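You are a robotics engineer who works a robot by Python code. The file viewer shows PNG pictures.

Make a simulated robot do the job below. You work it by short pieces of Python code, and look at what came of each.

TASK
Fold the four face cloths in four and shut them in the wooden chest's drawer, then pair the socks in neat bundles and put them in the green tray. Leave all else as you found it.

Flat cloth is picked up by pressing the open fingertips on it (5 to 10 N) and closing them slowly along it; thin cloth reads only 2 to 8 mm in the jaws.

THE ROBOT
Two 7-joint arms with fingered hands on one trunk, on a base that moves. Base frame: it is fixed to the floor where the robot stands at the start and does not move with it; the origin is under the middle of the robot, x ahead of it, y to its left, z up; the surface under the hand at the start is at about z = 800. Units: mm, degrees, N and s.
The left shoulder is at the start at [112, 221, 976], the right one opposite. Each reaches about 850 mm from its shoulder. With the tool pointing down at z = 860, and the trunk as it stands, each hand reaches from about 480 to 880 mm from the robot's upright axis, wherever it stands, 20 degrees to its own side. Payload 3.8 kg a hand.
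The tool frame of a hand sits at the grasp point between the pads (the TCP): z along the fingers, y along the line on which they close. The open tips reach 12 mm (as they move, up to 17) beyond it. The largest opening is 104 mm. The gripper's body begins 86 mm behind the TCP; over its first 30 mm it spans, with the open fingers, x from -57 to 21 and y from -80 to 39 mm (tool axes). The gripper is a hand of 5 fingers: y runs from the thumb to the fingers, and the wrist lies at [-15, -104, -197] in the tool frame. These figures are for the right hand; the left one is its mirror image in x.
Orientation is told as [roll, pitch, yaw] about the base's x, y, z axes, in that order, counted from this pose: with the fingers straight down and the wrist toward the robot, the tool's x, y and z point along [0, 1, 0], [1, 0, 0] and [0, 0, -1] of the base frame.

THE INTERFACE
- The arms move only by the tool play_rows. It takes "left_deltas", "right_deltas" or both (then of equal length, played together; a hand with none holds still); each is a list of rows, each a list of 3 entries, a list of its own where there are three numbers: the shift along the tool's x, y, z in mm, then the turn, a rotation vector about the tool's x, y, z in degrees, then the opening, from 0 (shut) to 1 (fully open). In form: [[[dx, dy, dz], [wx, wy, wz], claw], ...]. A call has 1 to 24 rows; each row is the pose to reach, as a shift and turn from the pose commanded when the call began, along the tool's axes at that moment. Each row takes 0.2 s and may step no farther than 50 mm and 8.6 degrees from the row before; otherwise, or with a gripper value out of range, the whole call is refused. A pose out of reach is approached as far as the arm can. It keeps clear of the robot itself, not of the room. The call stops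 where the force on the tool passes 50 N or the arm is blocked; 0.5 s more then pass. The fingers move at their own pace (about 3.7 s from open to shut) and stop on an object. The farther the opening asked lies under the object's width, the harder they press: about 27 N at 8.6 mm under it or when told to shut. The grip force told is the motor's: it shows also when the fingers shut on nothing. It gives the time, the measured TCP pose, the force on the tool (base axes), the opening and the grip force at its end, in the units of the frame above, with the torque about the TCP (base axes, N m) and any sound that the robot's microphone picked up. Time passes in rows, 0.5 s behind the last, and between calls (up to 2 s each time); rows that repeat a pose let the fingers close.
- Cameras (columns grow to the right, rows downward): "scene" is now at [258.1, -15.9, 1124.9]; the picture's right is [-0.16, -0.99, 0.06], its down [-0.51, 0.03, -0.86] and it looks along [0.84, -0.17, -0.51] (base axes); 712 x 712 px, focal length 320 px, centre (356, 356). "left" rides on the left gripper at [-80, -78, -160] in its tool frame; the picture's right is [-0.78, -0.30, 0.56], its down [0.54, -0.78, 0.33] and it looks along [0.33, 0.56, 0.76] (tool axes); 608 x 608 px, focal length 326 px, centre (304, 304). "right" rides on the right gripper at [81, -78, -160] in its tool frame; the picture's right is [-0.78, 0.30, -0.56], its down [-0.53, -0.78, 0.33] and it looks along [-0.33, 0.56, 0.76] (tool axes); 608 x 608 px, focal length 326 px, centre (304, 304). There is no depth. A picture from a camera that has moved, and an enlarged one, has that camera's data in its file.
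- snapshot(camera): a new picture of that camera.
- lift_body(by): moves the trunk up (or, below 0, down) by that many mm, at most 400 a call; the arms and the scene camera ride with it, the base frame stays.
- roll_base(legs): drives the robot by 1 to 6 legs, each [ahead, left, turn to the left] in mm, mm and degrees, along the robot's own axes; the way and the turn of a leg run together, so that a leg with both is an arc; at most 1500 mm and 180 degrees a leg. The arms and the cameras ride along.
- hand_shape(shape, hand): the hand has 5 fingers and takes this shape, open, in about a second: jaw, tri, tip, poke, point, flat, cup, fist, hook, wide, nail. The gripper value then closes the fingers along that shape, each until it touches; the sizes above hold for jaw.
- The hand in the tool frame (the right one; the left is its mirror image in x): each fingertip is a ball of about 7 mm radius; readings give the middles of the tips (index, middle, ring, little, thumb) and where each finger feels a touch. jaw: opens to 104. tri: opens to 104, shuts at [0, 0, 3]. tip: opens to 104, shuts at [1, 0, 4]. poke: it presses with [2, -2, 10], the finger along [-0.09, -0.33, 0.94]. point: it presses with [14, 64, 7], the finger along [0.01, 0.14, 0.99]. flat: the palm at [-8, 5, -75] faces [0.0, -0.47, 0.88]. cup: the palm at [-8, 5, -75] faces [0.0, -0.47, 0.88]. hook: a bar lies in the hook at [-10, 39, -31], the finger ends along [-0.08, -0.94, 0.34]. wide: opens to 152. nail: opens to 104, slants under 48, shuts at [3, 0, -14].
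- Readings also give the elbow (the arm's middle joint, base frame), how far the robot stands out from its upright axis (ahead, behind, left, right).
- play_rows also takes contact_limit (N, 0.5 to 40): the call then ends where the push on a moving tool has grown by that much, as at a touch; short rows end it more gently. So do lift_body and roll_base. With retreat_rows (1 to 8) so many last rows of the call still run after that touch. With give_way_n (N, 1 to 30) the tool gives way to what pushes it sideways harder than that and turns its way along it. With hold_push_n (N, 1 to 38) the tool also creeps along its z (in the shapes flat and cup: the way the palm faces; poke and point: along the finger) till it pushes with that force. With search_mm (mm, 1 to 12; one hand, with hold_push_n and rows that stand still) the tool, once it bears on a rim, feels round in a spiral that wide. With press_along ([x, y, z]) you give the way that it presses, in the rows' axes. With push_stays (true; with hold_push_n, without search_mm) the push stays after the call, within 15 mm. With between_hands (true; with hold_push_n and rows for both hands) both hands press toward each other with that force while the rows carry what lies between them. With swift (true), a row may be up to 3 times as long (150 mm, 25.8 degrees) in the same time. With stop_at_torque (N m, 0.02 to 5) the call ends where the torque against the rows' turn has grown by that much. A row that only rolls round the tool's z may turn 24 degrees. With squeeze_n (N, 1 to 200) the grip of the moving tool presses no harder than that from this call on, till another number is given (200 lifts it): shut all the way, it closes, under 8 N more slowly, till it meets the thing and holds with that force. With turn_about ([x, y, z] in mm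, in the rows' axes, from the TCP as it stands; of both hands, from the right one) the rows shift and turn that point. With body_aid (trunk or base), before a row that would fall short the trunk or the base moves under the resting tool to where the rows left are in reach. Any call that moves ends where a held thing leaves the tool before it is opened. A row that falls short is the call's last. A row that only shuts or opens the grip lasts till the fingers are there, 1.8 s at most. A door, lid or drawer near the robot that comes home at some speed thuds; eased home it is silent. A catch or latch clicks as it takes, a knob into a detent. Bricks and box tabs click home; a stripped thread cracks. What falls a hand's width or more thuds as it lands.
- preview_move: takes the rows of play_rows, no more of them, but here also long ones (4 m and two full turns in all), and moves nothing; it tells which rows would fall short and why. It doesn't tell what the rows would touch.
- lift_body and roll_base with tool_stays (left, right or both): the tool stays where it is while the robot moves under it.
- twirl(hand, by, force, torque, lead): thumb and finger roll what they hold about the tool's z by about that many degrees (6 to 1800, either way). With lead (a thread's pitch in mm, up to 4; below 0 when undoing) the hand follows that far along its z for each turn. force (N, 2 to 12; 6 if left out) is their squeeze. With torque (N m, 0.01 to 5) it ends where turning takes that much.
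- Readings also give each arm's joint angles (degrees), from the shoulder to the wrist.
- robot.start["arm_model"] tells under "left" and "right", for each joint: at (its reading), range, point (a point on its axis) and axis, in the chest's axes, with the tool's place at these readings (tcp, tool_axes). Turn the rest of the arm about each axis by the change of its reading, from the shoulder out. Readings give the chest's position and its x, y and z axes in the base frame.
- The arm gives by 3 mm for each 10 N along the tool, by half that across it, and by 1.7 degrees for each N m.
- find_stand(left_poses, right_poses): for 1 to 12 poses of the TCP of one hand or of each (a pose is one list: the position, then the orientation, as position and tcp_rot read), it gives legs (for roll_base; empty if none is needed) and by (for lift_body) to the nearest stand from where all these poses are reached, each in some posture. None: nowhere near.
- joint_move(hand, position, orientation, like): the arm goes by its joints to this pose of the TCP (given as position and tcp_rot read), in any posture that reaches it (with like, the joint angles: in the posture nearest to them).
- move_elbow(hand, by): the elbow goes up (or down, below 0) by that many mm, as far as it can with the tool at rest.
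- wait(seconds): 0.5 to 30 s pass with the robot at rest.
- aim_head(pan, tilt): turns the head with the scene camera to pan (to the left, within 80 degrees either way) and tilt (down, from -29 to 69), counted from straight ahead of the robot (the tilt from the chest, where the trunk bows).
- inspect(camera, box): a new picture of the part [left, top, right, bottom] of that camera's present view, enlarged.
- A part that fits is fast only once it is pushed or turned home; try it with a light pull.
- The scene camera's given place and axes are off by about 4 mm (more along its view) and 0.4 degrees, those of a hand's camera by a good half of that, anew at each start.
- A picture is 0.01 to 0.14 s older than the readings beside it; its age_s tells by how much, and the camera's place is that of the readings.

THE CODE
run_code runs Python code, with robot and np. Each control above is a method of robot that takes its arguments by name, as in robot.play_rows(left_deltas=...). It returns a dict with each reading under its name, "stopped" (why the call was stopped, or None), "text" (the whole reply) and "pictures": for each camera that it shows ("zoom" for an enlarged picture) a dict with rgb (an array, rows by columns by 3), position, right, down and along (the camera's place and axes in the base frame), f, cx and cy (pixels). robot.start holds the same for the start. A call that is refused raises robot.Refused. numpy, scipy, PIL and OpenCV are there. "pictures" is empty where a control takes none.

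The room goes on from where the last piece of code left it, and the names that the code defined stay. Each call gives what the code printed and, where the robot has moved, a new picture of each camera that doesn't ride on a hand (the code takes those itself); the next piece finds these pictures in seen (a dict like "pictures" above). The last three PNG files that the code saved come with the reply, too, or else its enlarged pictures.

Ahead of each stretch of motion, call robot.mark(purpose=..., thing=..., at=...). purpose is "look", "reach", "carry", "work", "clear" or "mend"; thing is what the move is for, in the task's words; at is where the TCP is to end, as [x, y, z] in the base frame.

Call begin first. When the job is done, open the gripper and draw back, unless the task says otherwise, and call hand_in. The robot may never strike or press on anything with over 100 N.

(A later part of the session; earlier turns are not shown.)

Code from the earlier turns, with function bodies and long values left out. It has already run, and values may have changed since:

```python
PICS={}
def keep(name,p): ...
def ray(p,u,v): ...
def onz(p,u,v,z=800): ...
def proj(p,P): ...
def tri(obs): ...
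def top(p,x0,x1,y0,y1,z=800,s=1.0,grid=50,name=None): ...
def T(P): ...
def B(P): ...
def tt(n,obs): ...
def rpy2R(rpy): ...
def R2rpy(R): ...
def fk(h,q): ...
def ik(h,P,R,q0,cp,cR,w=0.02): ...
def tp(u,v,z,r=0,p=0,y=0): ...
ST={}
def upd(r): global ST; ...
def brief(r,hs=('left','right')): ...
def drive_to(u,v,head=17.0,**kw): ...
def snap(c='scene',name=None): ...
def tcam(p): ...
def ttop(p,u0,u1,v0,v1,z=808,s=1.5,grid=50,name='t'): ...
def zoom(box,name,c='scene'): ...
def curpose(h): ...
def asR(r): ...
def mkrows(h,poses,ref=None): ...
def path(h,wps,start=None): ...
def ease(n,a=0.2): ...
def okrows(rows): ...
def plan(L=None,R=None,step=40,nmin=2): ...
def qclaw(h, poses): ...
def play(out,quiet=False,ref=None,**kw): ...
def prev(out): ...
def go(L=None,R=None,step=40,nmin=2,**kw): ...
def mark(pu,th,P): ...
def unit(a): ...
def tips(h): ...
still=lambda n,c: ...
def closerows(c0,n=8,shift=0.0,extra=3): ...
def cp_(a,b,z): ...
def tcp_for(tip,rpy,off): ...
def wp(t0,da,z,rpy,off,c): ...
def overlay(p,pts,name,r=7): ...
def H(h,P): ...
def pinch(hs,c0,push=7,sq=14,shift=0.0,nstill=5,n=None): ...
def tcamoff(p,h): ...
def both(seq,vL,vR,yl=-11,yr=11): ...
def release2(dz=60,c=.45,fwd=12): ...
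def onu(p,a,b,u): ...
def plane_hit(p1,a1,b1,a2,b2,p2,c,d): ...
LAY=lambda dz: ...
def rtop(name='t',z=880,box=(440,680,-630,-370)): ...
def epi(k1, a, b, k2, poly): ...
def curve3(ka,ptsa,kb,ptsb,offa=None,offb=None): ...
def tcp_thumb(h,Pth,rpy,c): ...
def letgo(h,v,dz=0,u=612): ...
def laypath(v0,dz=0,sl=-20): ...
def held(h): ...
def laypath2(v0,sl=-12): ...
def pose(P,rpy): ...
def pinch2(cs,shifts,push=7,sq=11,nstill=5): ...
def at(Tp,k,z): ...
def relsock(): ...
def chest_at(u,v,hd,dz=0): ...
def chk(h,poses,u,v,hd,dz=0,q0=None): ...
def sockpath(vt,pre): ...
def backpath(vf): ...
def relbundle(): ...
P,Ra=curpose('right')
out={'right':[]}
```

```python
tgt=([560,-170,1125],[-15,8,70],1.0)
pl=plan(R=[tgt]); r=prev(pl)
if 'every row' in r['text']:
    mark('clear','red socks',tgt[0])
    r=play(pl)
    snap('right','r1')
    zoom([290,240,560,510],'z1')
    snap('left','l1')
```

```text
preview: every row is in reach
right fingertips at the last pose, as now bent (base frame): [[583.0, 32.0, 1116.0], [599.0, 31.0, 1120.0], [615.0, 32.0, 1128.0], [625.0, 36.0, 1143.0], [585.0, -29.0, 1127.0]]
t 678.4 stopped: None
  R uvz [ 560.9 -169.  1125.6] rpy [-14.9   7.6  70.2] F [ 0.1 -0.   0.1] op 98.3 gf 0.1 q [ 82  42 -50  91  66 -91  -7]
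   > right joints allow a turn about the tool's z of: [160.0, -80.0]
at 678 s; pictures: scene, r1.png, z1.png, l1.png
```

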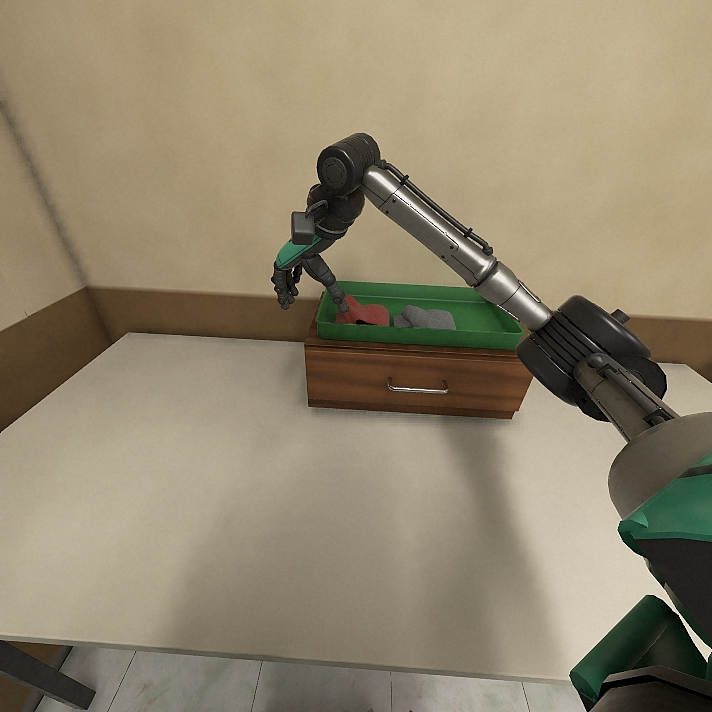

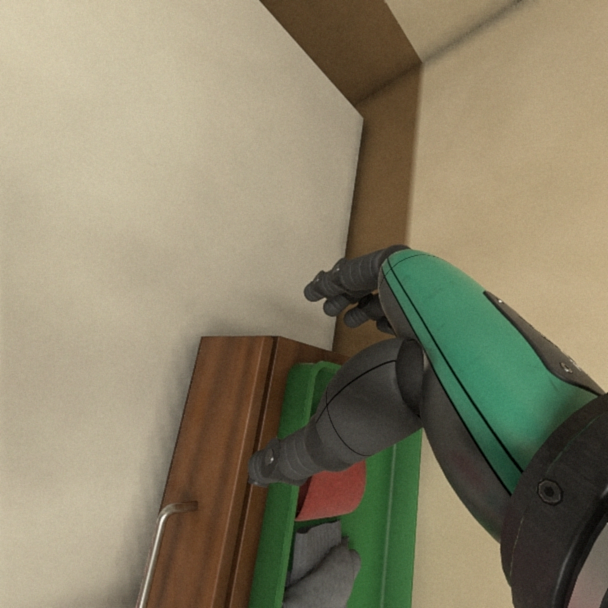

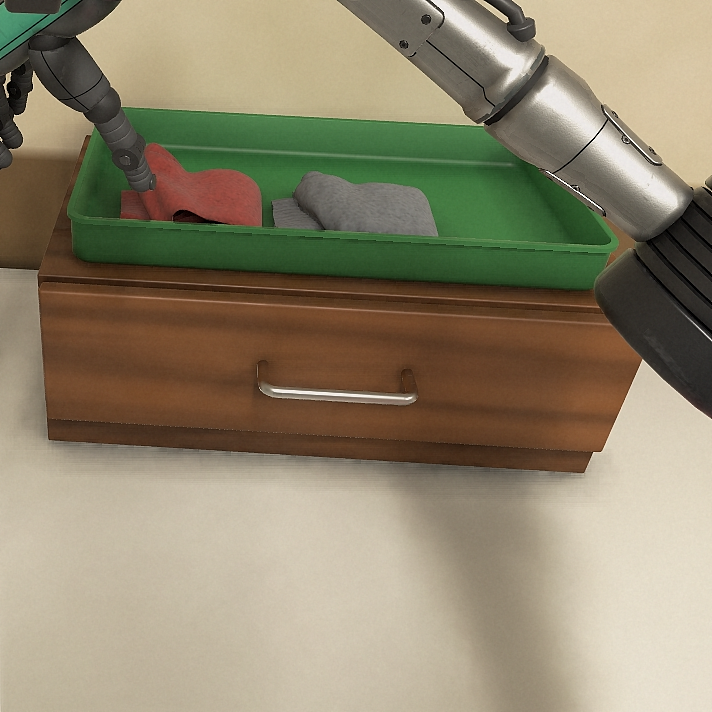

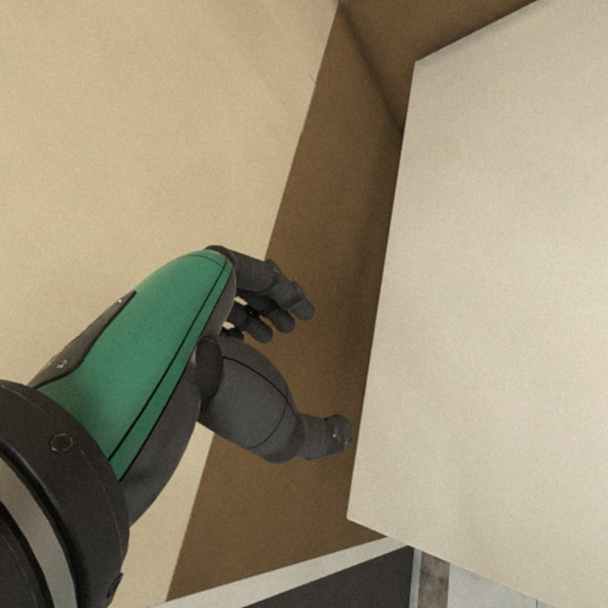

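```python
from PIL import Image
Image.fromarray(robot.start['pictures']['scene']['rgb']).save('start.png')
zoom([480,300,712,532],'z2')
print(list(PICS.keys())[:80])
```

```text
['s0', 'l0', 'r0', 's1', 's2', 'z1', 'z2', 's3', 'a0', 'zo', 'zp', 'l', 'r', 'z', 'l0_', 'l2', 'r2', 'z3', 'z4', 'z5', 'zh', 'lh', 'lh2', 'sd', 'ro', 'r0_', 'l1', 'r2o', 'z0', 'r1', 'lz', 'rz', 'lzo', 'zo0', 'ro0', 'zs', 'rzo', 'st', 'zt0', 'zt1', 'r0x']
at 678 s; pictures: start.png, z2.png
```

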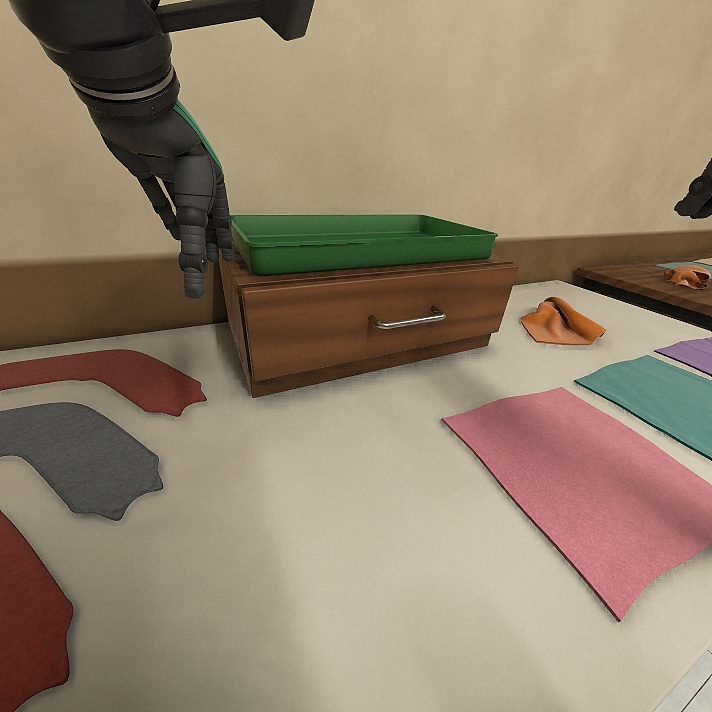

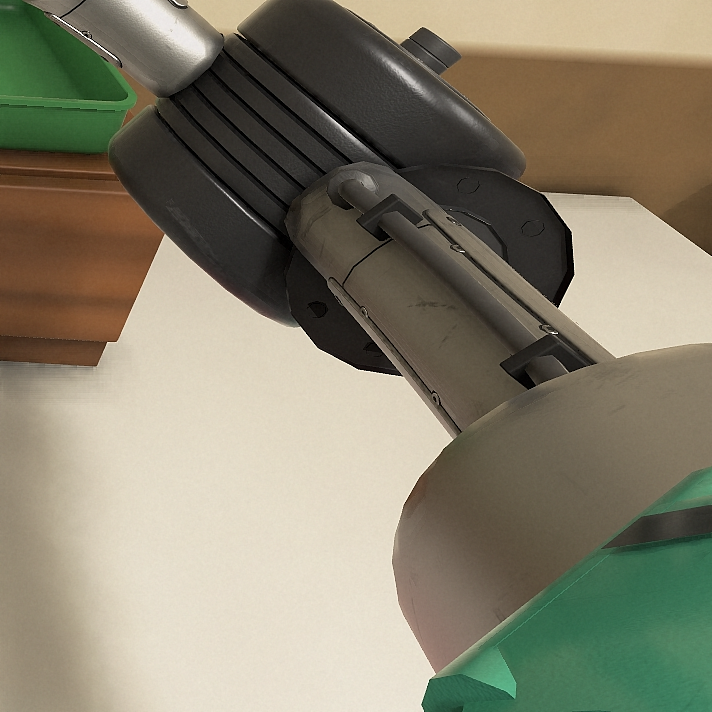

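Request:
hand_in()

```text
Handed in.
```

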